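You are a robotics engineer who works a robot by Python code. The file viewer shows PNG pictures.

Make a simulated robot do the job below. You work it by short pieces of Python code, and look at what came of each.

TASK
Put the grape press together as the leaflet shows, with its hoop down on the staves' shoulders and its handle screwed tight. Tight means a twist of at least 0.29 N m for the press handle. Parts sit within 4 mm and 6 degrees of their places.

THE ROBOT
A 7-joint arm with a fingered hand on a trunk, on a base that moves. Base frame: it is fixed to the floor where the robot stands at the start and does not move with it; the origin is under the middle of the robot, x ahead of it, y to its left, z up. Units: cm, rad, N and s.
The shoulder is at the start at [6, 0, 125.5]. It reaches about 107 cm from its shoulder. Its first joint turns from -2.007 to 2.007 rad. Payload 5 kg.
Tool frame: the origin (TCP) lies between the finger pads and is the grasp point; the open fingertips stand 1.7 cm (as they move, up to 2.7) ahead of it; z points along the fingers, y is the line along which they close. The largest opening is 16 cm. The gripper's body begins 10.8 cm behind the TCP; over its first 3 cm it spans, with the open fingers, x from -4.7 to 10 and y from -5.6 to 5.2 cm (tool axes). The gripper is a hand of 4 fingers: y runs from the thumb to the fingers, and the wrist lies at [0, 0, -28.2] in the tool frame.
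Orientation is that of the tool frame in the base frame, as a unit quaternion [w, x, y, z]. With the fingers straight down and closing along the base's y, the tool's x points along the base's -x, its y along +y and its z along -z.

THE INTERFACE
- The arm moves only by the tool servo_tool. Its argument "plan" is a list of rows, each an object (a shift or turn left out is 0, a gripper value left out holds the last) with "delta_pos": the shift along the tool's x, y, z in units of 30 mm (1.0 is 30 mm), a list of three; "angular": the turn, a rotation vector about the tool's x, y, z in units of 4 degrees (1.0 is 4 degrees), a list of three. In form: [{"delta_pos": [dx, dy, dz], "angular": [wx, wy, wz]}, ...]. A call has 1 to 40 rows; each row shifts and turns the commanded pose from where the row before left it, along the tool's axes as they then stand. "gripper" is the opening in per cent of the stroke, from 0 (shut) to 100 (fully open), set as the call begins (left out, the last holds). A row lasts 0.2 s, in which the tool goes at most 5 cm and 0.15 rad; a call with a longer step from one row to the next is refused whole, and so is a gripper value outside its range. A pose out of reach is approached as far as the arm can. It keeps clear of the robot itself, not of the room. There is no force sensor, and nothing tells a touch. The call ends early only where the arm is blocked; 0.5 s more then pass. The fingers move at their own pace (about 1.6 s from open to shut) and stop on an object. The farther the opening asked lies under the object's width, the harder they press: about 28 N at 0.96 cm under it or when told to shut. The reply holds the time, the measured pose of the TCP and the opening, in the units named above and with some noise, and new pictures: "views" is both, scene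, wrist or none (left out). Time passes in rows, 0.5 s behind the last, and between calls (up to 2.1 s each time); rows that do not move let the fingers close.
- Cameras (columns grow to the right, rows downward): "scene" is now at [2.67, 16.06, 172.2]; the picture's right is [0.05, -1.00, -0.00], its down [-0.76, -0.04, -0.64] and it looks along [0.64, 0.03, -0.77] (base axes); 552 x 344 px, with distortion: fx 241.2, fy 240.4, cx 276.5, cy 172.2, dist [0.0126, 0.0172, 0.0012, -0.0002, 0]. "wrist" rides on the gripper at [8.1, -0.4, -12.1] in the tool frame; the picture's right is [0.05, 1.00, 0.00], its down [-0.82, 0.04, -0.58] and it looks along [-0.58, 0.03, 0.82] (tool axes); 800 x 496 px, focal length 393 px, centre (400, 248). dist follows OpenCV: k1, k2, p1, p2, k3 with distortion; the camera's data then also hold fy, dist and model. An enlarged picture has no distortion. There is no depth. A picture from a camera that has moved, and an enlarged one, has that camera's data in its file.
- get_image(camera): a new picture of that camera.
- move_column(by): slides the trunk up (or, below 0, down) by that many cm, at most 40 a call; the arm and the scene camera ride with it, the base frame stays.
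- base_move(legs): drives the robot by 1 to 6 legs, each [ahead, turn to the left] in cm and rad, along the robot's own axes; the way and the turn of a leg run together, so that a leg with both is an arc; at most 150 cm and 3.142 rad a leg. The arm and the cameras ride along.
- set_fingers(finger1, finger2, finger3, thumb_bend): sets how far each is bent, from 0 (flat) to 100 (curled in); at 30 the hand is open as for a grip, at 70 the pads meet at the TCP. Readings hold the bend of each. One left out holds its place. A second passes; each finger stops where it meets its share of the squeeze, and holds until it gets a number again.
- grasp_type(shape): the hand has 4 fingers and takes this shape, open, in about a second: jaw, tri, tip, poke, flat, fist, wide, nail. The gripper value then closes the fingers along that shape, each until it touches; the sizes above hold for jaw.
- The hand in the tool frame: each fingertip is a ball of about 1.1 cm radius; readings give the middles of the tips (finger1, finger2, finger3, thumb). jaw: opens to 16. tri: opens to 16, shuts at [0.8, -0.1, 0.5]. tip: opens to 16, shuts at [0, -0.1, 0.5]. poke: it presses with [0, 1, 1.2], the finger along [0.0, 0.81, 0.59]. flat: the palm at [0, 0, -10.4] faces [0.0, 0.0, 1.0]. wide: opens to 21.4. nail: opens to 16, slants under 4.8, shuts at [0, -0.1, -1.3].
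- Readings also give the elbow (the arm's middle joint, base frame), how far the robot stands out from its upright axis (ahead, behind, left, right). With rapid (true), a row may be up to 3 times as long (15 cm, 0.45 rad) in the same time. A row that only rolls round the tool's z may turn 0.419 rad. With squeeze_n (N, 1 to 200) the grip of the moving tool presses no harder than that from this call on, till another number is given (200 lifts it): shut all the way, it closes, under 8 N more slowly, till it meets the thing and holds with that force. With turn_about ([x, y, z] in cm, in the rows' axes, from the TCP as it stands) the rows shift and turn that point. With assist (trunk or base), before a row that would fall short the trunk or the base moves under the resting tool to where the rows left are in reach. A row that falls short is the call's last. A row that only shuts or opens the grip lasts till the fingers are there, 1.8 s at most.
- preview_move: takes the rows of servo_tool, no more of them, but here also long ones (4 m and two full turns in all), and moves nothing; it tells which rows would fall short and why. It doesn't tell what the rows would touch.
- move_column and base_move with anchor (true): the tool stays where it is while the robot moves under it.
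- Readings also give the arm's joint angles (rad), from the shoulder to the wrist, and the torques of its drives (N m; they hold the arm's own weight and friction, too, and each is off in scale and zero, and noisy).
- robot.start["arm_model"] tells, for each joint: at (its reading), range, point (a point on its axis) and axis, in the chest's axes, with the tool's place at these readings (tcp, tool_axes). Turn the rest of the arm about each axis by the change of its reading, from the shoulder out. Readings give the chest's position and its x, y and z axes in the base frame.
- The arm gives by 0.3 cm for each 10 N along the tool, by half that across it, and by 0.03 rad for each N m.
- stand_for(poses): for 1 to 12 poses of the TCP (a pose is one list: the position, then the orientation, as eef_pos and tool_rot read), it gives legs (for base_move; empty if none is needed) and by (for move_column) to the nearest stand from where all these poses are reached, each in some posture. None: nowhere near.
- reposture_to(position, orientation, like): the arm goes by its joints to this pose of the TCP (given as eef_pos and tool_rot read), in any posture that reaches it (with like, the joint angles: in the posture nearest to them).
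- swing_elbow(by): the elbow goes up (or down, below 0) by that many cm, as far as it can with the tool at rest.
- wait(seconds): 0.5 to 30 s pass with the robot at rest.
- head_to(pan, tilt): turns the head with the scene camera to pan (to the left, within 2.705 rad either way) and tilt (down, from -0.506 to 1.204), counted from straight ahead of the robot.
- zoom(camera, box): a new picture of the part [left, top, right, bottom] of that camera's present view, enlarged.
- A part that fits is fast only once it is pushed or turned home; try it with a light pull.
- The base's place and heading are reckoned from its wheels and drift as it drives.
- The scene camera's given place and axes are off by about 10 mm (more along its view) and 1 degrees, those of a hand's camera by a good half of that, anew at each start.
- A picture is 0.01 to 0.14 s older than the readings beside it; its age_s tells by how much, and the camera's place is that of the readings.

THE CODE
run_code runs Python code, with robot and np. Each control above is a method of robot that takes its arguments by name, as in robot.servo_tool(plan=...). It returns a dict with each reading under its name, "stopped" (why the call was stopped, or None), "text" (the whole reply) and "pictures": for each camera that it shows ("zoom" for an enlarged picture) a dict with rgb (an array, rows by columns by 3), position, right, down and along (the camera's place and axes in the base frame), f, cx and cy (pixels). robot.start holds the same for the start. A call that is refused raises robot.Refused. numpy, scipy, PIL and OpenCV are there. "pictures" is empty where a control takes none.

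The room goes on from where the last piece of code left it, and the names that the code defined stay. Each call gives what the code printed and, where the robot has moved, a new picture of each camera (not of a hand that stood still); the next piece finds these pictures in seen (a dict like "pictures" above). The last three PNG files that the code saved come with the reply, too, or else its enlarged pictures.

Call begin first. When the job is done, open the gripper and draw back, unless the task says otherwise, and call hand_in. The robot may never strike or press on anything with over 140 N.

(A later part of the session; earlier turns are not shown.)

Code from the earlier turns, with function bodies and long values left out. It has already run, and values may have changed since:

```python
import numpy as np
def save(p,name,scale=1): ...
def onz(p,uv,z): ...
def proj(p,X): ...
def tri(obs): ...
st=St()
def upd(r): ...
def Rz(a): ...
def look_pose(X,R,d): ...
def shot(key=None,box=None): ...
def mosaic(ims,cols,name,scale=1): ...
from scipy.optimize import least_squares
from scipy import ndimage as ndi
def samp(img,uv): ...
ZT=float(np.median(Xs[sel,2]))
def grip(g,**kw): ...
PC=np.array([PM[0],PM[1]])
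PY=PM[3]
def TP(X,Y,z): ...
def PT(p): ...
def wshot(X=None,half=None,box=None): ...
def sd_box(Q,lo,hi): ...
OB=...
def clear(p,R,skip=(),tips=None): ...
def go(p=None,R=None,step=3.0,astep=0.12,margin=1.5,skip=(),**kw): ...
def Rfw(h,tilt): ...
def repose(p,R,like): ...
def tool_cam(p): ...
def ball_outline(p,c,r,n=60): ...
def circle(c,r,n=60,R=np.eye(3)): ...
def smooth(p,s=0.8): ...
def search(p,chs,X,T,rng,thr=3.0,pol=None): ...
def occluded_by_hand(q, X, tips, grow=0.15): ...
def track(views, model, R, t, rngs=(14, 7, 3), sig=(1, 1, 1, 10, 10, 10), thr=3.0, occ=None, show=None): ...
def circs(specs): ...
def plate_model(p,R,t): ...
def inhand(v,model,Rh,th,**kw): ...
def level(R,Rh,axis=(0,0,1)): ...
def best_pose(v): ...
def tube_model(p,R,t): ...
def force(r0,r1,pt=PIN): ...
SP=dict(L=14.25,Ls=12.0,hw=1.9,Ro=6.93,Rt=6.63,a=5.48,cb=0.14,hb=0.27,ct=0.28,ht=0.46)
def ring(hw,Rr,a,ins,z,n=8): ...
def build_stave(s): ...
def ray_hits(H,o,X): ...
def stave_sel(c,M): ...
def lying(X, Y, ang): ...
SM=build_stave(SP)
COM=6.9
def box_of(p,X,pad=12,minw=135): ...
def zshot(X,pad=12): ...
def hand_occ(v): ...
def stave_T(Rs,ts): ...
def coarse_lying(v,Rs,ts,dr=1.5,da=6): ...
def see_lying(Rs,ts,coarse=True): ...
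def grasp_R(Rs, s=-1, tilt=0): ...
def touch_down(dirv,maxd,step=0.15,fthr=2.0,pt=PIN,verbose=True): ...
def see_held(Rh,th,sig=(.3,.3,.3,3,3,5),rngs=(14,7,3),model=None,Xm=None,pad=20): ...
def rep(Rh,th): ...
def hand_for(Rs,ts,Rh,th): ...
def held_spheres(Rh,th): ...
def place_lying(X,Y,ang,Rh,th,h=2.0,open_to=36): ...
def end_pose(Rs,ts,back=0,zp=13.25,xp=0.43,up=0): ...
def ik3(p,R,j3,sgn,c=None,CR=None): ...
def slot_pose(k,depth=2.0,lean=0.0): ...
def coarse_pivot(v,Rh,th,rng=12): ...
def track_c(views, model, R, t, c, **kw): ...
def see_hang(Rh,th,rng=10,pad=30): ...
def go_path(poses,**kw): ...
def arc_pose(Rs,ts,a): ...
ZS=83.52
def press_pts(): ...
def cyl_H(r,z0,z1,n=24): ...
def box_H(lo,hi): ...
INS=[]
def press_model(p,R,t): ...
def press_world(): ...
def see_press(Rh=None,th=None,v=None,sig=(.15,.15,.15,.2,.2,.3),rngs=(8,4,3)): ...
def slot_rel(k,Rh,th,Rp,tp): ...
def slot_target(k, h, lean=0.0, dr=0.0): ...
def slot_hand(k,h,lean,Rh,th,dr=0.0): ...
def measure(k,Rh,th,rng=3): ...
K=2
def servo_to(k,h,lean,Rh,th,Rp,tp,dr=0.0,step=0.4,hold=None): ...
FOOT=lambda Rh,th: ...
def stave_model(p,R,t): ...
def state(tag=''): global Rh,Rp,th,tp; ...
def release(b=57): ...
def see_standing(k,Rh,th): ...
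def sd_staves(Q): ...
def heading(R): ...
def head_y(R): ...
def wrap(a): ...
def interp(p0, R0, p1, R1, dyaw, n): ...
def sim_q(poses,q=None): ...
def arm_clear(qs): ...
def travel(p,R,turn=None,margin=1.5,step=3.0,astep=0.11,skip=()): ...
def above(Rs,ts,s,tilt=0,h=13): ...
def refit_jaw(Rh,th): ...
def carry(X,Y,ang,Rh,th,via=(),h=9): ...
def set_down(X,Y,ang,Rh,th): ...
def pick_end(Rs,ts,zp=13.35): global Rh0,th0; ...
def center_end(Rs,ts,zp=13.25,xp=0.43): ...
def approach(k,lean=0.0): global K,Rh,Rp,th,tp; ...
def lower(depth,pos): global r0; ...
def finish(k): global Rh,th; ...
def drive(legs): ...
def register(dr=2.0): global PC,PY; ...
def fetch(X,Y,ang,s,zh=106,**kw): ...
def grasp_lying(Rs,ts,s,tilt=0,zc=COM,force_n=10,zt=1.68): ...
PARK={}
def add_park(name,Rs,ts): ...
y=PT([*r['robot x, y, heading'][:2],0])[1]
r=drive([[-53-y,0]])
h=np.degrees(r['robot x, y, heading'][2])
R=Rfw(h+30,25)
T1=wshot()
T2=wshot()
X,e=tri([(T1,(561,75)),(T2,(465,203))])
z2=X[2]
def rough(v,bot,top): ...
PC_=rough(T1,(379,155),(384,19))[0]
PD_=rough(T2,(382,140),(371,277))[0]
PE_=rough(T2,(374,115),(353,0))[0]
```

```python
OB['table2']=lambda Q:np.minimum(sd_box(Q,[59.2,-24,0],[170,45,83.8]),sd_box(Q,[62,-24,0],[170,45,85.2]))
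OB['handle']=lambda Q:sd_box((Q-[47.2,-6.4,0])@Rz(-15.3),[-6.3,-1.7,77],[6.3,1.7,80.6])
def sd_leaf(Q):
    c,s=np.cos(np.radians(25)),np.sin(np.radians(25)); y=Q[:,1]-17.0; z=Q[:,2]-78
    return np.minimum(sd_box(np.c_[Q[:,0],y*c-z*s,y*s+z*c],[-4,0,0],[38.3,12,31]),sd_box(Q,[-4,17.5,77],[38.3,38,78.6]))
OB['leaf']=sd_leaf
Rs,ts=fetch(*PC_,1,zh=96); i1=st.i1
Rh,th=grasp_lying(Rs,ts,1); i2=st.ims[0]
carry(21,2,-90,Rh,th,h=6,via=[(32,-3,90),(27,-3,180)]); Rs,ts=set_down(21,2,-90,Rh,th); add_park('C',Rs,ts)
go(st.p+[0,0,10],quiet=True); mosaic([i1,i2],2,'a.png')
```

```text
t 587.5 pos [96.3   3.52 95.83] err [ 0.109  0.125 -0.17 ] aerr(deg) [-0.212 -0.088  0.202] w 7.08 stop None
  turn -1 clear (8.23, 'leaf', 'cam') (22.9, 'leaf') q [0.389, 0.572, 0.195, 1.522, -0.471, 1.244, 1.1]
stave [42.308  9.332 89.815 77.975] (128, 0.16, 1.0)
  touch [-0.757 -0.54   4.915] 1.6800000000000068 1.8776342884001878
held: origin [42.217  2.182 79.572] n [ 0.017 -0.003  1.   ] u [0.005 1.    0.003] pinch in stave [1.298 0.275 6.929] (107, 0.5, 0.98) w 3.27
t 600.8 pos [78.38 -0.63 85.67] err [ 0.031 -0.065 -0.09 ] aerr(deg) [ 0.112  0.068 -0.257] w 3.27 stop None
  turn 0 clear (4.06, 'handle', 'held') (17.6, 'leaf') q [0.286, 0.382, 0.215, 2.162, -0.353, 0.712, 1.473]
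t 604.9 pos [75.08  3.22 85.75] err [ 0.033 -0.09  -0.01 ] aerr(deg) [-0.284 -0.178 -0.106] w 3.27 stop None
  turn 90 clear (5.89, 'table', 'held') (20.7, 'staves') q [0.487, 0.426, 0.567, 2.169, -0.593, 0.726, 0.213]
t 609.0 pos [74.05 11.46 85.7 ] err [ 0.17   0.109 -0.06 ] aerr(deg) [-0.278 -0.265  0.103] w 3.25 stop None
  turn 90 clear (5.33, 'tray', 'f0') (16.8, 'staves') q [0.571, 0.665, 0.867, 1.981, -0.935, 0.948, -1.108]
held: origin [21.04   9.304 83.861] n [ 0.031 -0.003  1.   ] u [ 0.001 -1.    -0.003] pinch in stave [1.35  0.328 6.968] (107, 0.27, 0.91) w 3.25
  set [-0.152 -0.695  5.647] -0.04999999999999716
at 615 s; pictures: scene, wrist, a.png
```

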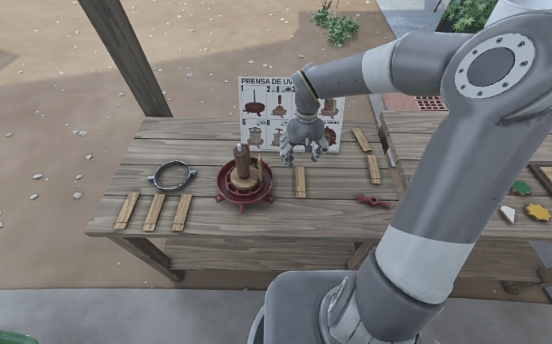

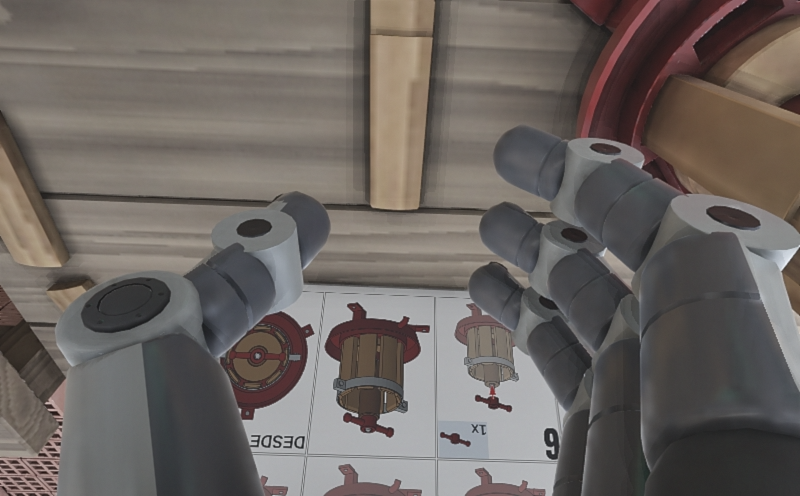

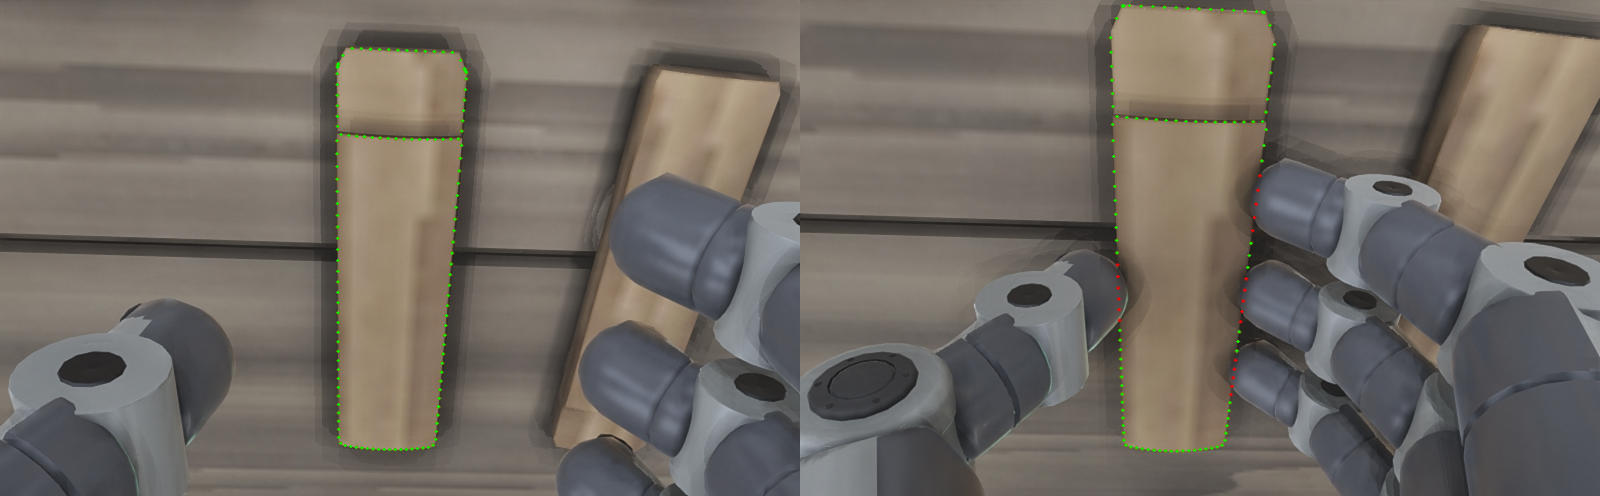

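```python
travel(TP(36,-5,96),Rfw(PY+90,0)); travel(TP(45,5,96),Rfw(PY+10,0))
Rs,ts=fetch(*PE_,1,zh=92); i1=st.i1; print(st.last['joint angles'])
Rh,th=grasp_lying(Rs,ts,1); i2=st.ims[0]
carry(30,2,-90,Rh,th,h=6,via=[(48,4,95),(38,-3,180)]); Rs,ts=set_down(30,2,-90,Rh,th); add_park('E',Rs,ts)
go(st.p+[0,0,10],quiet=True); mosaic([i1,i2],2,'a.png')
```

```text
t 618.9 pos [79.81 -4.51 96.05] err [ 0.055 -0.042  0.05 ] aerr(deg) [-0.193 -0.169 -0.02 ] w 5.74 stop None
  turn -90 clear (6.96, 'staves', 'f0') (22.2, 'spindle') q [0.843, 0.195, 0.698, 2.136, -0.438, 1.007, -0.284]
t 621.9 pos [93.3  -3.67 96.01] err [ 0.118 -0.052  0.01 ] aerr(deg) [ 0.048  0.155 -0.327] w 5.74 stop None
  turn -80 clear (13.83, 'handle', 'tip2') (25.1, 'leaf') q [0.651, 0.449, 0.401, 1.752, -0.518, 1.155, 0.939]
t 625.3 pos [112.36  10.48  92.14] err [ 0.204 -0.153  0.14 ] aerr(deg) [-0.055  0.1   -0.233] w 7.09 stop None
  turn 2 clear (2.25, 'leaf', 'f3') (11.0, 'leaf') q [0.321, 1.278, 0.227, 0.314, -0.824, 1.894, 0.532]
stave [ 49.261  25.754 102.307  77.992] (128, 0.11, 0.96)
[0.33, 1.271, 0.241, 0.382, -0.798, 1.812, 0.581]
  touch [0.523 0.231 3.419] 1.6800000000000068 1.93763428840019
held: origin [51.071 18.936 79.589] n [0.004 0.001 1.   ] u [-0.221  0.975 -0.   ] pinch in stave [1.312 0.172 6.914] (108, 0.47, 0.99) w 3.28
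t 638.0 pos [94.79 -6.69 85.91] err [0.17  0.013 0.136] aerr(deg) [-0.192 -0.137 -0.058] w 3.27 stop None
  turn -8 clear (3.51, 'leaf', 'f3') (8.7, 'leaf') q [0.679, 0.592, 0.361, 1.826, -0.534, 0.894, 1.124]
t 641.7 pos [83.01 -4.49 85.68] err [ 0.157 -0.023 -0.094] aerr(deg) [-0.088 -0.21  -0.244] w 3.27 stop None
  turn 85 clear (3.24, 'handle', 'held') (22.6, 'leaf') q [0.878, 0.503, 0.733, 2.131, -0.735, 0.796, 0.042]
t 646.0 pos [80.53  4.98 85.9 ] err [ 0.137 -0.022  0.126] aerr(deg) [ 0.141 -0.38  -0.188] w 3.27 stop None
  turn 90 clear (3.24, 'handle', 'held') (22.2, 'leaf') q [0.827, 0.705, 0.965, 1.998, -1.042, 1.002, -1.225]
held: origin [30.09   9.256 84.104] n [-0.001 -0.008  1.   ] u [-0.004 -1.    -0.008] pinch in stave [1.338 0.164 6.923] (107, 0.49, 0.88) w 3.27
  set [-0.028 -0.306  2.025] -0.04999999999999716
at 653 s; pictures: scene, wrist, a.png
```

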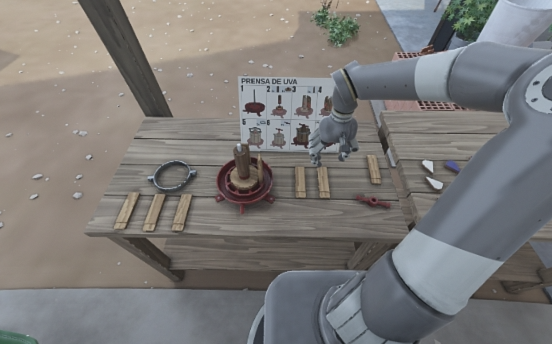

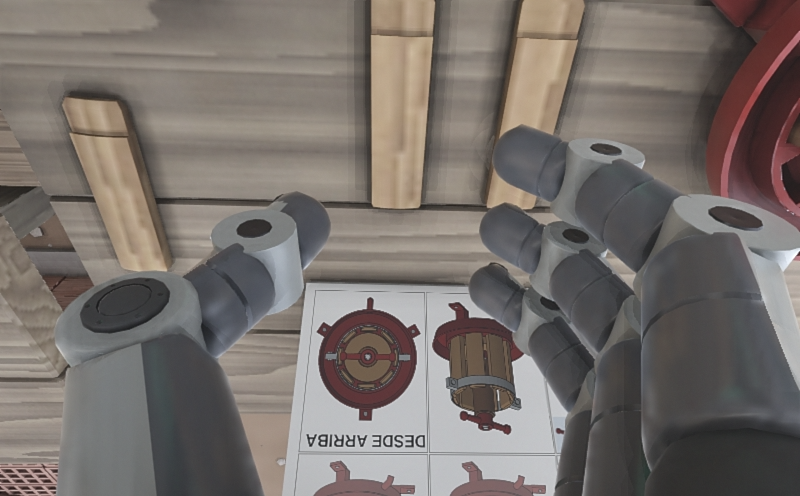

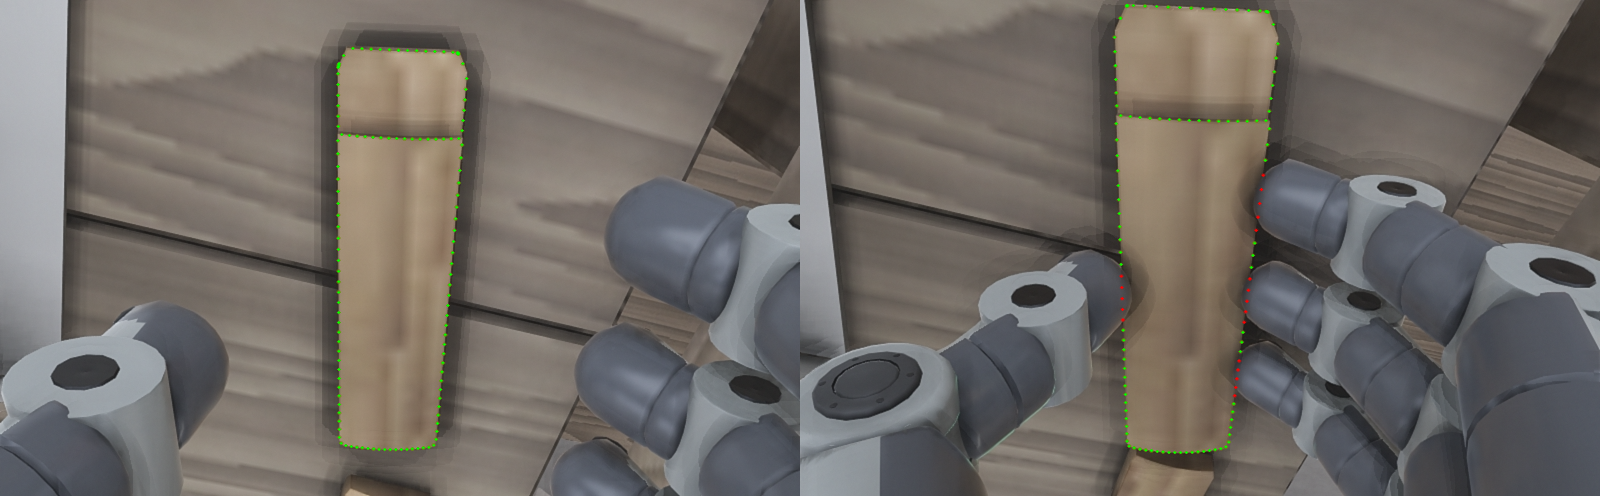

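```python
travel(TP(38,-5,96),Rfw(PY+90,0)); travel(TP(46,5,96),Rfw(PY,0))
Rs,ts=fetch(*PD_,-1,zh=92); i1=st.i1
grip(33); R=grasp_R(Rs,-1); G=ts+Rs[:,2]*COM
print([clear(np.r_[G[:2],ZT+z]+R[:,1]*0.15,R,skip=('table',)) for z in (4,3,2,1.7)])
save(i1,'a.png')
```

```text
t 656.1 pos [81.26 -6.02 96.13] err [ 0.076 -0.153  0.13 ] aerr(deg) [ 0.232 -0.342  0.086] w 5.87 stop None
  turn -90 clear (12.82, 'pkE', 'tip2') (25.9, 'leaf') q [1.079, 0.244, 0.915, 2.128, -0.527, 1.019, -0.262]
t 659.6 pos [94.09 -4.35 96.36] err [ 0.194 -0.032  0.36 ] aerr(deg) [-0.034 -0.512 -0.175] w 5.87 stop None
  turn -90 clear (13.63, 'table2', 'tip0') (25.4, 'leaf') q [0.749, 0.466, 0.51, 1.745, -0.59, 1.164, 1.147]
t 661.9 pos [103.05  -2.87  92.12] err [ 0.16 -0.09  0.12] aerr(deg) [-0.024 -0.255  0.031] w 7.12 stop None
  turn -3 clear (7.01, 'table2', 'tip0') (20.8, 'leaf') q [0.689, 0.721, 0.45, 1.436, -0.684, 1.246, 1.134]
stave [ 51.199   8.877 -93.577  77.894] (123, 0.4, 0.85)
[(1.08, 'table2', 'f0'), (0.74, 'table2', 'f0'), (0.06, 'table2', 'f0'), (-0.06, 'table2', 'f0')]
at 664 s; pictures: scene, wrist, a.png
```

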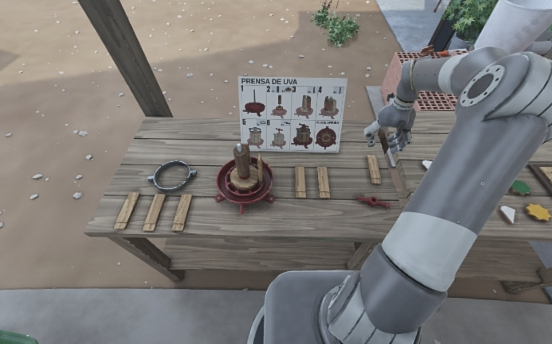

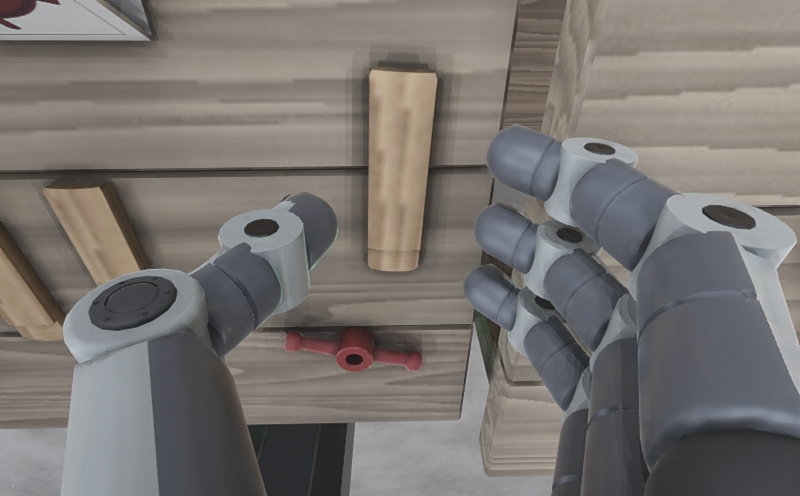

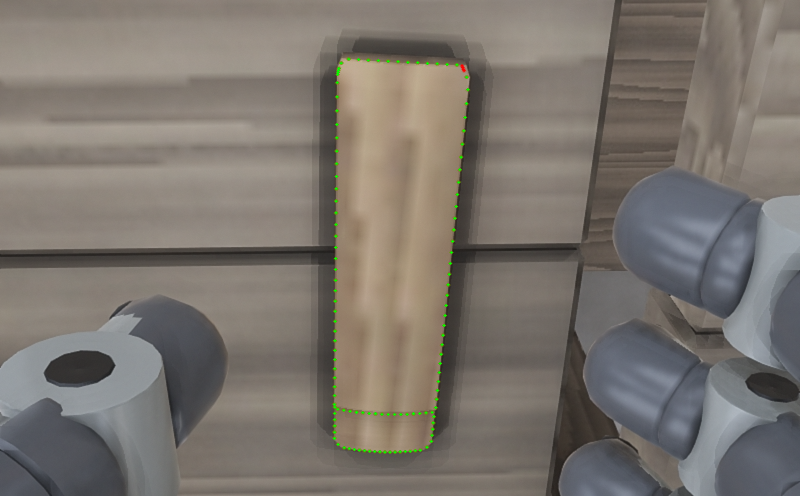

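```python
ts2=ts-R[:,1]*0.45
Rh,th=grasp_lying(Rs,ts2,-1); i2=st.ims[0]
go(st.p+Rz(PY-90)@[-3,0,0],margin=-9)
carry(40,0,-90,Rh,th,h=6)
r=drive([[-9,0]])
STG=(33,-16.9,-90)
v=wshot(); save(v,'a.png')
```

```text
touch [ 0.049 -0.325 -0.211] 1.6800000000000068 1.897634288400198
  touch [-0.336 -0.503  2.819] 1.5600000000000023 1.897634288400198
held: origin [51.375 16.132 79.448] n [0.005 0.01  1.   ] u [-0.05  -0.999  0.01 ] pinch in stave [ 1.369 -0.115  6.93 ] (103, 0.35, 1.0) w 3.41
t 672.7 pos [98.39 -2.7  81.53] err [0.245 0.012 0.328] aerr(deg) [-0.132 -0.296 -0.089] w 3.36 stop None
t 675.1 pos [86.53 -3.56 85.94] err [0.208 0.076 0.109] aerr(deg) [-0.04  -0.285  0.059] w 3.36 stop None
  turn 3 clear (3.24, 'handle', 'held') (18.8, 'leaf') q [0.693, 0.492, 0.508, 2.037, -0.592, 0.796, 1.464]
robot T [ 29.083 -61.496] heading 47.211722318779834 stop None tool [40.322 -8.721 86.01 ]
at 676 s; pictures: scene, wrist, a.png
```

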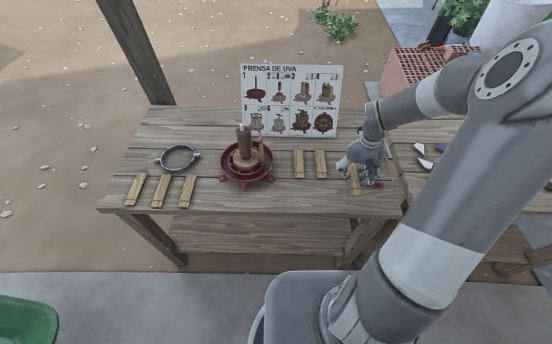

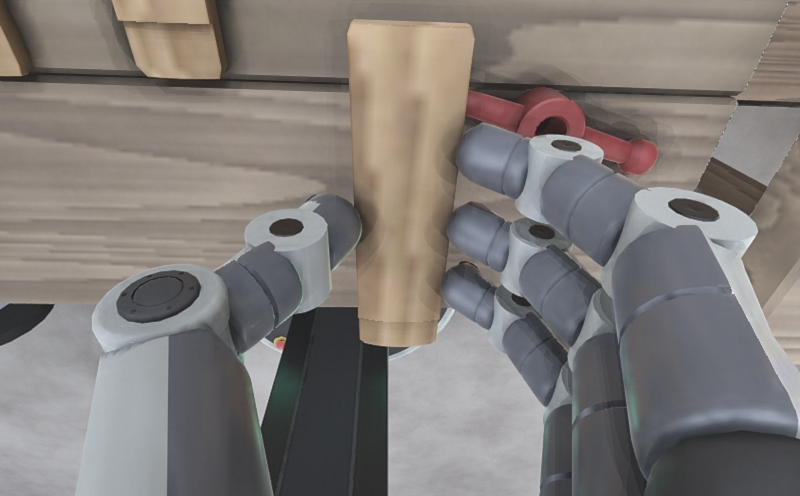

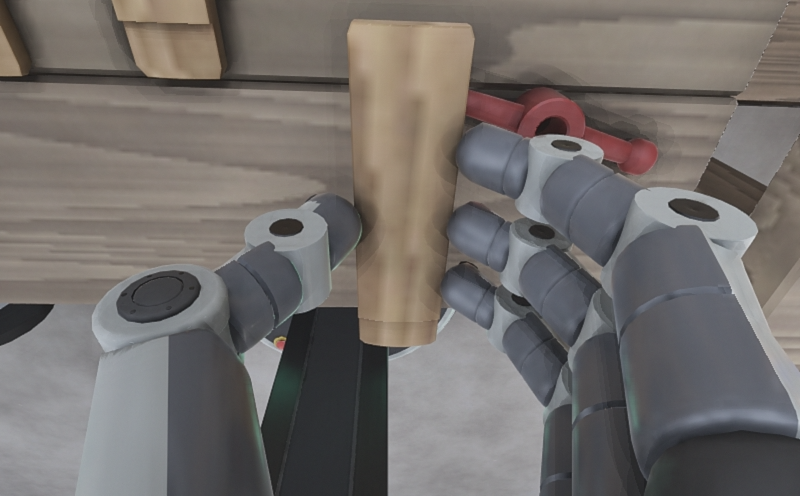

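```python
E_=[PT(onz(v,u,ZT-0.2)) for u in ((70,304),(340,308))]; print(E_); assert abs(E_[1][1]+20)<0.6
STG=(32,-16.9,-90)
carry(*STG,Rh,th,h=6); Rs,ts=set_down(*STG,Rh,th); STG_T=stave_T(Rs,ts)
go(np.r_[st.p[:2],100]); go(np.r_[TP(31,-12,0)[:2],116])
def robotT():
    x,y,h=st.last['robot x, y, heading']; return PT([x,y,0])[:2],np.degrees(h)-PY+90
pt,a=robotT(); tgt=np.array([-19.5,-59.]); d=pt-tgt; an=np.degrees(np.arctan2(d[1],d[0])); print(pt,a,an,np.linalg.norm(d))
r=drive([[0,np.radians(an-a)]]); print(robotT())
pt,a=robotT(); r=drive([[-np.linalg.norm(pt-tgt),0]]); pt,a=robotT(); print(pt,a)
r=drive([[0,np.radians(46-a)]]); print(robotT())
```

```text
[array([ 17.825, -19.911,  77.742]), array([ 36.337, -20.108,  77.742])]
t 678.4 pos [ 68.59 -10.24  85.78] err [-0.193 -0.124 -0.051] aerr(deg) [0.04  0.12  0.061] w 3.33 stop None
  turn -0 clear (3.38, 'handle', 'held') (27.3, 'handle') q [0.611, 0.325, 0.55, 2.313, -0.496, 0.649, 1.639]
held: origin [31.974 -9.932 83.782] n [-0.015  0.012  1.   ] u [-0.001 -1.     0.012] pinch in stave [ 1.455 -0.158  6.94 ] (98, 0.33, 0.95) w 3.33
  set [-0.244  0.339  3.037] -0.04999999999999716
t 685.3 pos [ 68.69 -10.19 100.17] err [-0.119 -0.025  0.17 ] aerr(deg) [ 0.341 -0.101 -0.013] w 5.74 stop None
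t 686.8 pos [ 71.07  -6.15 116.13] err [-0.215 -0.178  0.13 ] aerr(deg) [ 0.341 -0.101 -0.013] w 5.74 stop None
[ 29.083 -61.482] 91.60280569364716 -2.924353423058984 48.646209488584816
robot T [ 29.174 -61.561] heading -47.670088554884494 stop None tool [ 78.173 -67.484 115.99 ]
(array([ 29.174, -61.561]), np.float64(-3.2790051800171796))
robot T [-19.887 -58.147] heading -47.61279277537141 stop None tool [ 29.166 -64.311 115.83 ]
[-19.887 -58.147] -3.2217094005040963
robot T [-19.752 -58.785] heading 2.2345354010102105 stop None tool [ 16.444 -25.071 115.93 ]
(array([-19.752, -58.785]), np.float64(46.625618775877534))
at 697 s; pictures: scene, wrist, 1247_zoom.png
```

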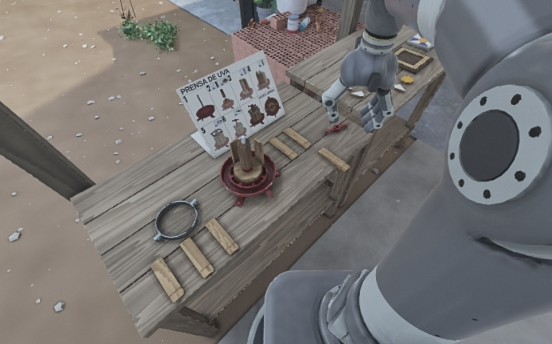

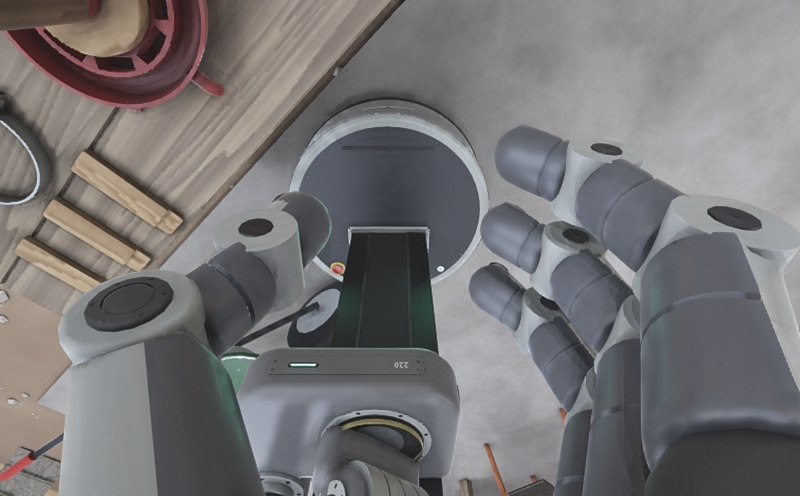

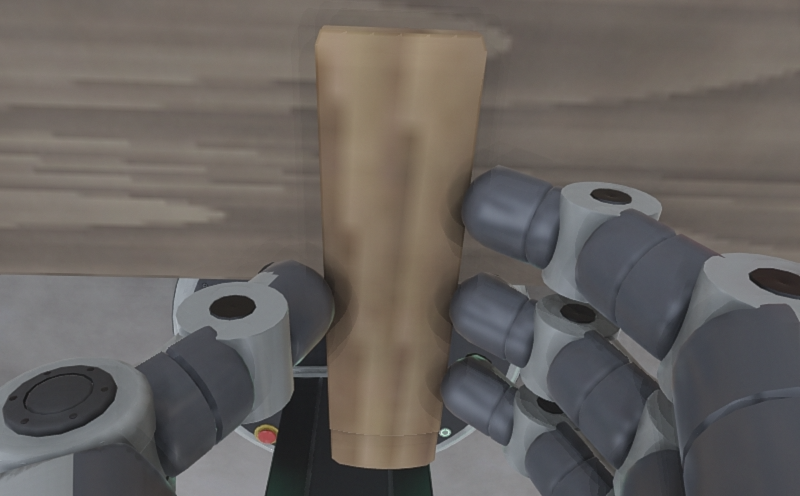

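```python
grip(100); regs=[]
for h,t in ((24,25),(50,35),(0,35)):
    R=Rfw(h,t); travel(look_pose(np.r_[PC,ZS],R,43),R); register(4 if not regs else 0.4); regs.append(np.r_[PC,PY])
m=np.mean(regs,0); PC=m[:2].copy(); PY=float(m[2]); print(np.array(regs))
travel(TP(0,-14,112),Rfw(PY,25)); upd(robot.wait(seconds=0.5)); v=wshot()
def edge_fit(v):
    xs=np.arange(-50,55,0.5); X=np.array([TP(x,-20,ZT-0.2) for x in xs]); T=np.tile(Rz(PY-90)[:,0],(len(xs),1))
    uv,n,ok=search(v,smooth(v),X,T,5,3.0); ok&=~hand_occ(v)(v,X); Q=np.array([PT(onz(v,u,ZT-0.2)) for u in uv[ok]])
    s=least_squares(lambda x:Q[:,1]-x[0]-x[1]*Q[:,0],[-20,0],loss='cauchy',f_scale=0.05); print('edge',s.x[0],np.degrees(s.x[1]),len(Q),Q[:,0].min(),Q[:,0].max()); return s.x
e=edge_fit(v); save(v,'a.png')
```

```text
t 701.0 pos [ 62.04  27.35 111.32] err [-0.095  0.042 -0.102] aerr(deg) [-0.017  0.079  0.005] w 16.01 stop None
  turn 24 clear (9.36, 'spindle', 'tip3') (29.9, 'spindle') q [0.197, 0.284, 0.846, 1.71, -0.66, 0.979, 1.719]
register shift [ 0.233  0.706 -0.012] yaw -0.18535196625444428 (315, 0.17, 0.98) [0.01  0.01  0.027 0.079 0.079 0.263]
t 703.0 pos [ 57.47  26.04 111.96] err [0.059 0.087 0.017] aerr(deg) [-0.303 -0.129  0.297] w 16.01 stop None
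  turn 26 clear (9.66, 'spindle', 'tip2') (29.0, 'spindle') q [0.845, 0.072, 1.271, 1.981, 0.127, 0.695, 0.749]
register shift [0.125 0.028 0.046] yaw -0.1366363286720329 (343, 0.2, 0.96) [0.01  0.01  0.028 0.08  0.08  0.278]
t 705.5 pos [ 58.48  25.95 111.94] err [ 0.086  0.043 -0.003] aerr(deg) [ 0.144 -0.022 -0.075] w 16.01 stop None
  turn -50 clear (9.66, 'spindle', 'tip2') (29.7, 'spindle') q [0.332, 0.171, 1.107, 1.909, -1.058, 0.981, 2.536]
register shift [ 0.053  0.009 -0.007] yaw 0.29198753974017677 (350, 0.18, 0.97) [0.01  0.009 0.027 0.08  0.08  0.245]
[[57.76  24.995 45.424]
 [57.885 25.024 45.287]
 [57.938 25.032 45.579]]
t 708.3 pos [ 48.    15.05 111.95] err [-0.036  0.006 -0.05 ] aerr(deg) [0.167 0.012 0.055] w 16.01 stop None
  turn 45 clear (10.71, 'spindle', 'tip2') (30.3, 'spindle') q [0.227, -0.272, 0.421, 2.18, 0.171, 1.025, 0.511]
edge -19.92007399393132 -0.029417327560374365 122 -47.48213836532742 26.49220234257837
at 709 s; pictures: scene, wrist, a.png
```

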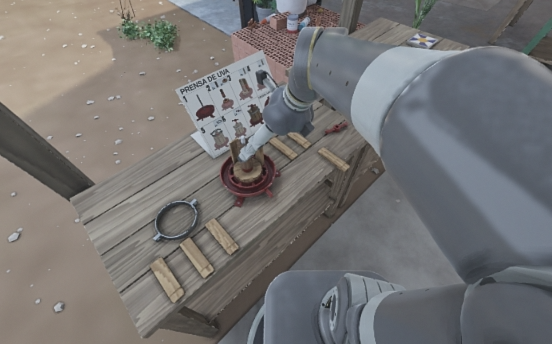

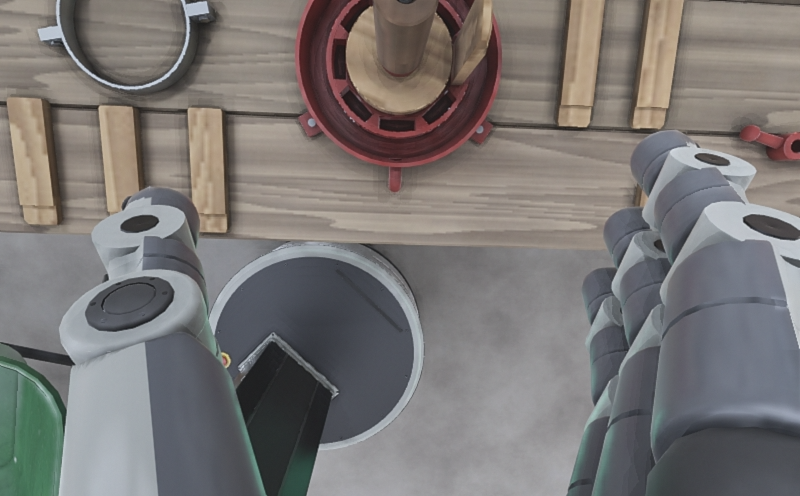

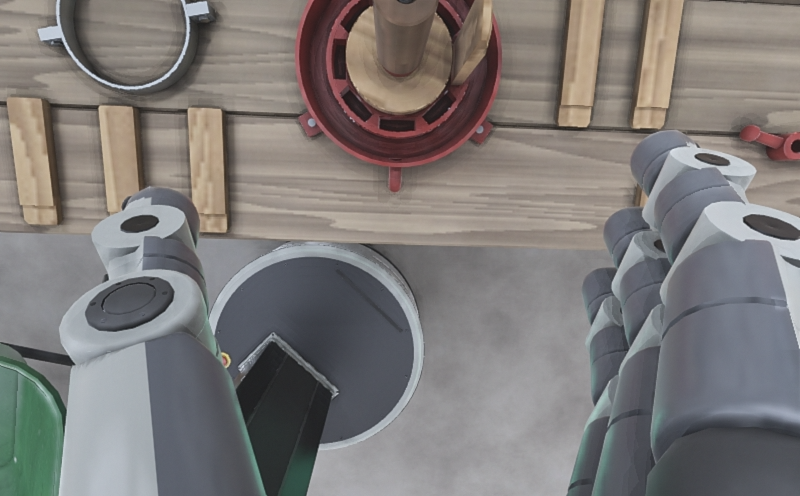

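```python
def surf_pts():
    s=SP; out=[]
    for z in np.r_[np.arange(11,12.01,0.1)]: out.append(ring(s['hw'],s['Ro'],s['a'],0,z,30))
    for z in np.arange(12,14.26,0.05):
        ins=max(0,(z-(s['L']-s['ht']))/s['ht']*s['ct']); r=ring(s['hw'],s['Rt'],s['a'],ins,z,30); out.append(r)
        for sg in (-1,1): out.append(np.c_[np.linspace(ins,r[0,0],8),np.full(8,sg*(s['hw']-ins)),np.full(8,z)])
    return np.vstack(out)
NP_=surf_pts()
def tip_clear(Rh,th,depth,lean,tips=None,nlean=0):
    tips=np.array(st.last['fingertips'] if tips is None else tips); Rs,ts=slot_target(0,-depth,lean,-0.02); p,R=hand_for(Rs,ts,Rh,th); out=[]
    for i,rad,dip in ((1,1.06,[0,1.75,-1.9]),(3,1.28,[0,-1.2,-2.3])):
        S=[(tips[i]+np.array(dip)*u,rad) for u in (0,0.33,0.66,1)]+[(tips[i]+[0,0.0,rad+0.1],0.15)]; best=9
        for k in (-1,1):
            R2,t2=slot_target(k,-1.87,nlean,0.03); X=NP_@R2.T+t2
            for c,r in S: best=min(best,np.linalg.norm(X-(p+R@c),axis=1).min()-r)
        out.append(round(best,2))
    return out
travel(TP(24,-16,100),Rfw(PY,5))
Rs,ts=lying(*STG_T[:3])
Rh,th=pick_end(Rs,ts); save(st.ims[0],'a.png')
for lean in (0,2,3,3.5,4,4.5,5): print(lean,[tip_clear(Rh,th,d,lean) for d in (0.3,0.6,0.9,1.2,1.5,1.85)])
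```

```text
t 711.0 pos [63.89 -3.27 99.9 ] err [ 0.16  -0.046 -0.1  ] aerr(deg) [0.164 0.219 0.272] w 16.01 stop None
  turn 0 clear (13.15, 'tube', 'tip3') (32.6, 'spindle') q [0.293, 0.379, 0.283, 1.723, -0.367, 1.169, 0.482]
t 717.5 pos [ 63.88 -14.41  97.84] err [ 0.065  0.127 -0.16 ] aerr(deg) [ 0.353 -0.185  0.192] w 6.13 stop None
  turn 0 clear (18.76, 'table', 'tip1') (38.8, 'spindle') q [0.494, 0.405, 0.23, 1.744, -0.206, 1.072, 0.187]
t 719.7 pos [ 58.93 -19.55  95.89] err [ 0.028 -0.026 -0.11 ] aerr(deg) [ 0.004 -0.018 -0.056] w 6.13 stop None
  turn 0 clear (18.69, 'table', 'tip1') (41.8, 'table') q [1.309, 0.557, 0.606, 2.053, 0.693, 0.984, -0.97]
  q [1.44, 1.34, 0.635, 1.82, 0.66, 1.155, -1.531]
stave [ 32.11  -16.922 -90.215  78.038] (128, 0.16, 0.88)
stave [ 32.058 -16.918 -90.076  78.029] (119, 0.12, 0.92)
stave [ 32.042 -16.866 -90.085  78.112] (124, 0.12, 0.92)
  pinch in stave [ 0.442  0.048 13.265] (125, 0.21, 0.87)
  pinch in stave [ 0.422 -0.036 13.342] (125, 0.17, 0.89)
  w 3.26 [[2.99, 9.6, 0.41], [-0.02, 2.63, 0.57], [-3.03, 9.54, 0.37], [0.0, -2.79, 0.38]]
t 734.4 pos [ 67.33 -11.2   87.94] err [ 0.197  0.071 -0.106] aerr(deg) [ 0.022 -0.197 -0.02 ] w 13.25 stop None
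held: origin [31.92  -9.765 77.969] n [-0.003  0.703  0.711] u [ 0.016 -0.711  0.703] pinch in stave [ 0.431  0.032 13.221] (107, 0.07, 0.89) w 13.25
t 738.0 pos [73.71 -4.71 91.78] err [ 0.198  0.088 -0.074] aerr(deg) [-0.048 -0.103 -0.135] w 13.24 stop None
held: origin [ 31.767 -10.642  81.136] n [ 0.006  1.    -0.002] u [0.023 0.002 1.   ] pinch in stave [ 0.42   0.03  13.196] (89, 0.33, 0.94) w 13.24
0 [[np.float64(-0.18), np.float64(-0.48)], [np.float64(-0.34), np.float64(-0.66)], [np.float64(-0.5), np.float64(-0.82)], [np.float64(-0.62), np.float64(-0.97)], [np.float64(-0.72), np.float64(-1.01)], [np.float64(-0.93), np.float64(-1.03)]]
2 [[np.float64(0.1), np.float64(-0.17)], [np.float64(-0.06), np.float64(-0.35)], [np.float64(-0.22), np.float64(-0.52)], [np.float64(-0.3), np.float64(-0.65)], [np.float64(-0.33), np.float64(-0.68)], [np.float64(-0.46), np.float64(-0.68)]]
3 [[np.float64(0.26), np.float64(-0.0)], [np.float64(0.09), np.float64(-0.18)], [np.float64(-0.06), np.float64(-0.35)], [np.float64(-0.13), np.float64(-0.45)], [np.float64(-0.14), np.float64(-0.47)], [np.float64(-0.22), np.float64(-0.47)]]
3.5 [[np.float64(0.34), np.float64(0.08)], [np.float64(0.16), np.float64(-0.1)], [np.float64(0.03), np.float64(-0.26)], [np.float64(-0.03), np.float64(-0.34)], [np.float64(-0.04), np.float64(-0.36)], [np.float64(-0.1), np.float64(-0.36)]]
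4 [[np.float64(0.42), np.float64(0.17)], [np.float64(0.25), np.float64(-0.01)], [np.float64(0.12), np.float64(-0.16)], [np.float64(0.07), np.float64(-0.24)], [np.float64(0.06), np.float64(-0.25)], [np.float64(0.02), np.float64(-0.25)]]
4.5 [[np.float64(0.5), np.float64(0.25)], [np.float64(0.33), np.float64(0.08)], [np.float64(0.22), np.float64(-0.06)], [np.float64(0.17), np.float64(-0.13)], [np.float64(0.16), np.float64(-0.14)], [np.float64(0.14), np.float64(-0.14)]]
5 [[np.float64(0.58), np.float64(0.34)], [np.float64(0.42), np.float64(0.17)], [np.float64(0.32), np.float64(0.05)], [np.float64(0.27), np.float64(-0.02)], [np.float64(0.27), np.float64(-0.03)], [np.float64(0.26), np.float64(-0.03)]]
at 739 s; pictures: scene, wrist, a.png
```

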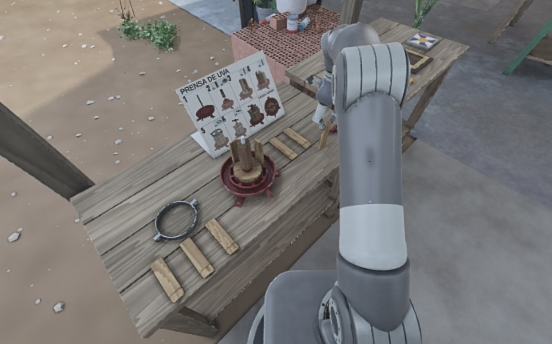

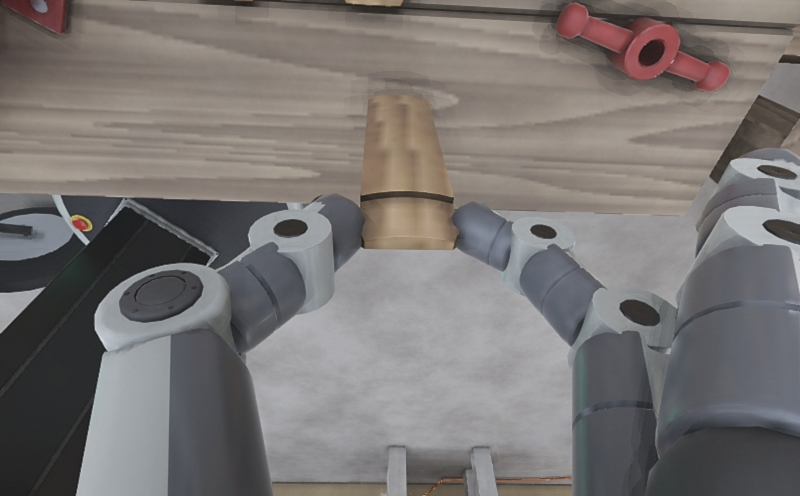

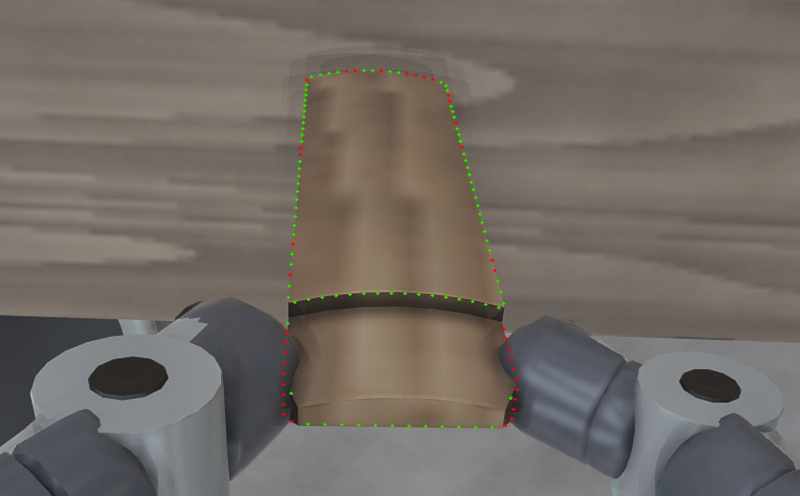

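```python
pos,rv=approach(3,5.0); i1=st.two[1]
pos,rv,F=lower(1.05,pos); mosaic([i1,st.ims[0]],2,'a.png')
```

```text
t 745.5 pos [ 57.82  33.4  117.8 ] err [ 0.064 -0.062  0.066] aerr(deg) [0.3   0.24  0.239] w 13.24 stop None
  turn 46 clear (2.46, 'spindle', 'held') (36.7, 'spindle') q [-0.635, 0.532, 0.0, 1.007, -0.721, 1.993, -0.007]
  foot rel slot [ 0.569 -0.044  0.978] ang [-0.01   4.571  0.283] (107, 0.22, 0.92) (202, 0.26, 0.94)
  foot rel slot [ 0.005 -0.009  0.315] ang [ 0.005  5.11  -0.208] (107, 0.23, 0.93) (207, 0.27, 0.97)
  in [ 0.02  -0.016 -0.138] [-0.003  4.973 -0.536] F [-0.15  -0.227 -0.309] pin [ 0.396  0.041 13.166]
  in [ 0.055 -0.04  -0.585] [-0.002  4.944 -0.664] F [-0.01  -0.132 -0.185] pin [ 0.396  0.04  13.166]
  in [ 0.034 -0.037 -1.028] [ 0.008  4.963 -0.707] F [-0.004 -0.131 -0.511] pin [ 0.396  0.04  13.166]
at 755 s; pictures: scene, wrist, a.png
```

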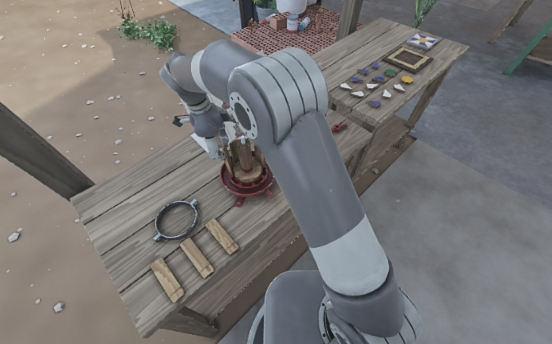

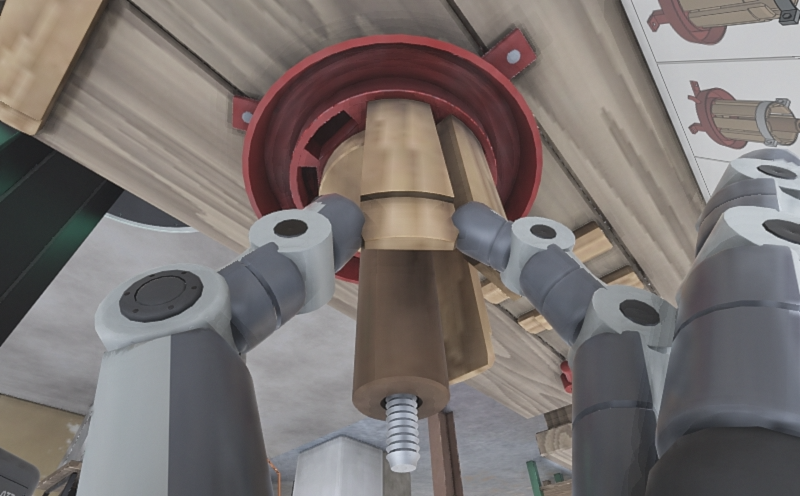

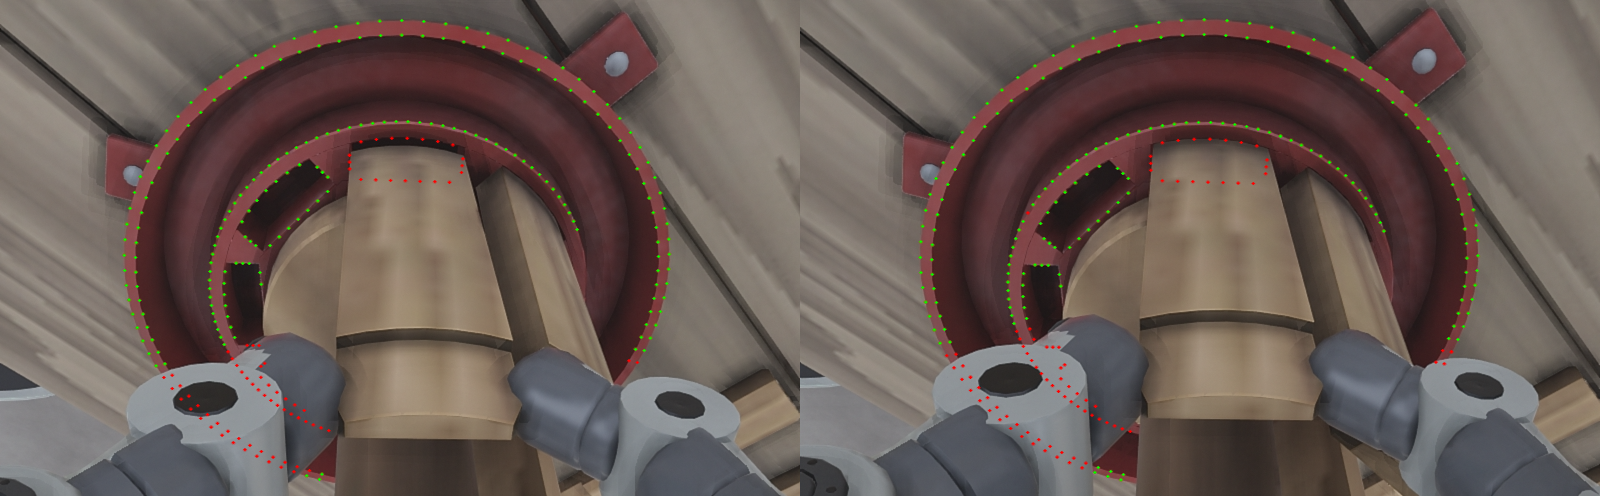

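```python
for i in range(2):
    go(st.p+[0,0,-0.2],quiet=True,margin=-9); st.zmin=2; pos,rv,F=state('  in')
    if F[2]>1.5: break
def see_standing(k,Rh,th):
    upd(robot.wait(seconds=0.7)); Rs,ts=slot_target(k,-1.87,2,0.03); bp,bR=best_pose(wshot()); Rw,tw=press_world()
    Rp,tp=see_press(bR.T@Rw@Rs,bR.T@(tw+Rw@ts-bp))
    q=tool_cam(shot()[0]); v=wshot(box=box_of(q,(SM['X']@Rs.T+ts)@Rp.T+tp,25)); st.v=v; q=tool_cam(v['raw']); tips=st.last['fingertips']; st.zmin=2.4
    chs=smooth(q,1.0); G=ndi.gaussian_filter(np.minimum(np.sqrt(sum(np.gradient(c)[0]**2+np.gradient(c)[1]**2 for c in chs)/3),8),1.0); best=(-1,)
    for h in np.arange(-1.87,-0.9,0.12):
        for l in np.arange(-4,6.1,0.3):
            Rs,ts=slot_target(k,h,l,0.03); R1,t1=Rp@Rs,tp+Rp@ts; X,T=stave_model(q,R1,t1); Xw=X@R1.T+t1; w=np.where(X[:,2]>11.9,2.,1.)*~occluded_by_hand(q,Xw,tips)
            sc=np.nansum(w*samp(G,proj(q,Xw)))/w.sum()
            if sc>best[0]: best=(sc,R1,t1)
    Rh,th=track_c([q],stave_model,best[1],best[2],[0.7,0,1.0],sig=(.03,.03,.3,2,2,1),rngs=(10,5,3),occ=lambda p,X:occluded_by_hand(p,X,tips))
    pos,rv=slot_rel(k,Rh,th,Rp,tp); print('standing',pos,rv,st.fitq); return Rh,th,pos,rv
release(); Rh,th,pos,rv=see_standing(K,Rh,th); save(st.ims[0],'a.png',1.5)
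```

```text
in [ 0.017 -0.039 -1.255] [-0.013  5.057 -0.723] F [-0.143 -0.278  0.113] pin [ 0.397  0.04  13.167]
  in [ 0.013 -0.019 -1.411] [ 0.064  4.929 -0.748] F [-0.253 -0.486  1.037] pin [ 0.399  0.042 13.157]
released [-0.06, 3.86, 0.64] [-0.05, -4.2, 0.36]
standing [ 0.054 -0.042 -1.854] [ 0.021  0.129 -0.462] (99, 0.33, 0.88)
at 759 s; pictures: scene, wrist, a.png
```

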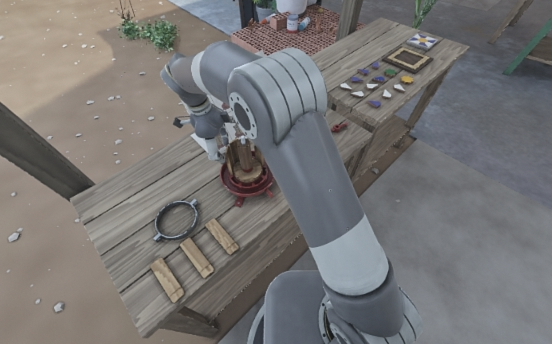

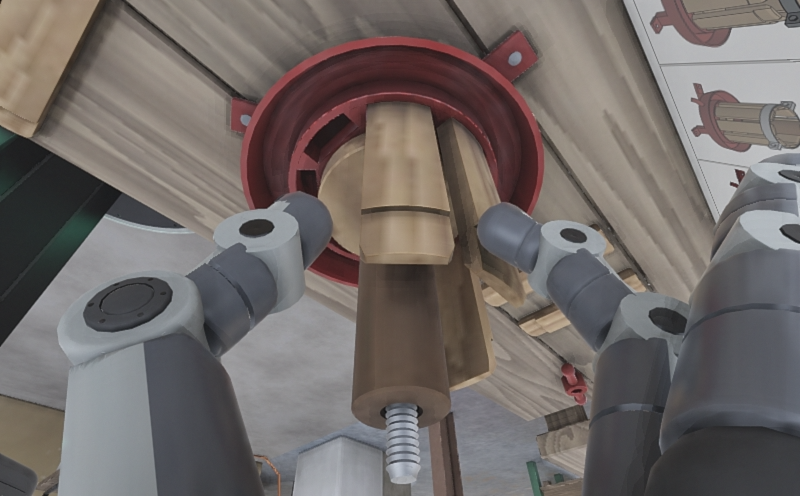

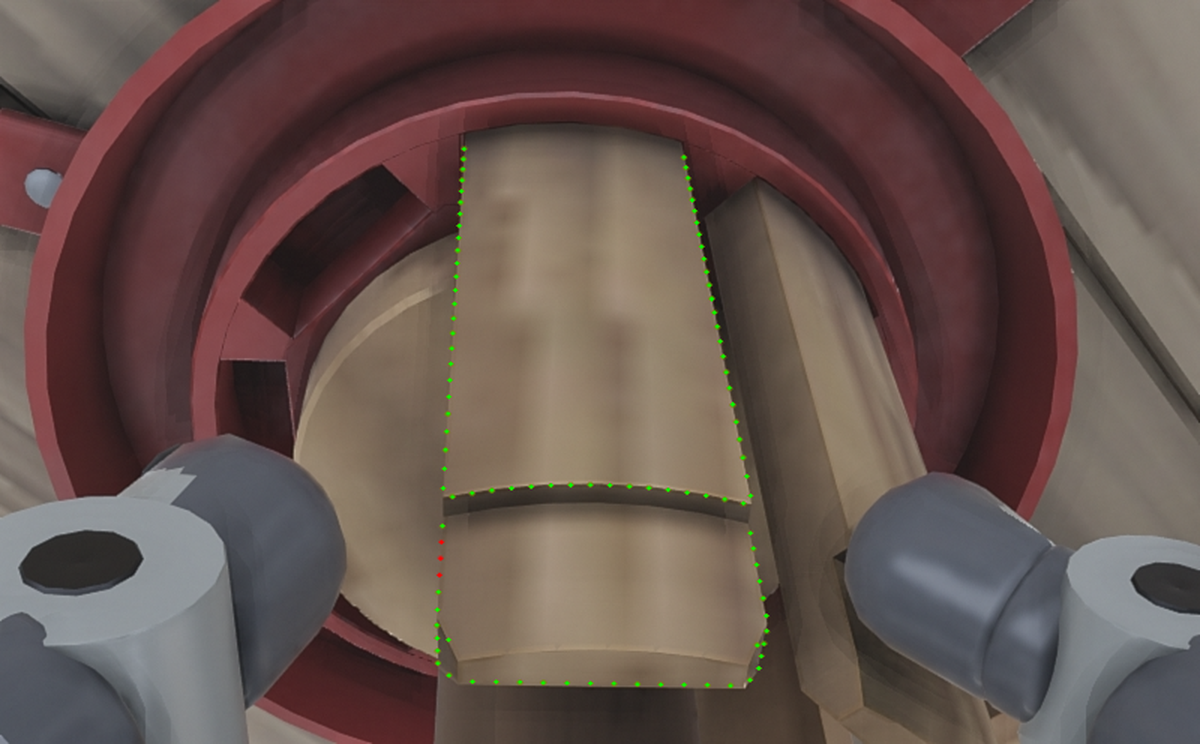

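```python
def withdraw(k):
    INS.append(k); out=Rz(PY-90+45*k)[:,0]
    go(st.p+out*0.6+[0,0,3],step=1,margin=-9,quiet=True); go(st.p+[0,0,11],quiet=True)
    r=upd(robot.swing_elbow(by=20)); print('  q',r['joint angles'],r['elbow'])
withdraw(3)
def stage(name,via=()):
    global Rh,th,Rs,ts
    X,Y,a=PARK[name]; del OB['pk'+name]
    Rs,ts=fetch(X,Y,a,-1,zh=108); i1=st.i1
    Rh,th=grasp_lying(Rs,ts,-1)
    carry(*STG,Rh,th,h=6 if X>0 else 9,via=via); Rs,ts=set_down(*STG,Rh,th); return i1
i1=stage('E')
Rh,th=pick_end(Rs,ts); mosaic([i1,st.ims[0]],2,'a.png')
```

```text
q [-0.67, 0.557, -0.014, 1.18, -0.695, 1.798, 0.141] [26.78, 11.89, 140.27]
Traceback (most recent call last):
  File "code90", line 10, in stage
    Rs,ts=fetch(X,Y,a,-1,zh=108); i1=st.i1
          ~~~~~^^^^^^^^^^^^^^^^^
  File "code71", line 6, in fetch
    travel(np.r_[p[:2],max(zh,p[2])],R); go(p,R,quiet=True)
    ~~~~~~^^^^^^^^^^^^^^^^^^^^^^^^^^^^^
  File "code63", line 39, in travel
    r=go_path(ps); print('  turn %.0f'%dy,'clear',c,ac,'q',r['joint angles']); return r
  File "code56", line 28, in go_path
    if not ok: raise RuntimeError('preview: '+t)
               ^^^^^^^^^^^^^^^^^^^^^^^^^^^^^^^^^
RuntimeError: preview: would fall short: row 12 (row 12: the arm is stretched; short by 3.1 cm and 0.07 rad; the last pose is in reach with the trunk moved by 5.0 cm; with assist the robot looks for a place from which the rows are in reach)
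at 765 s; pictures: scene, wrist
```

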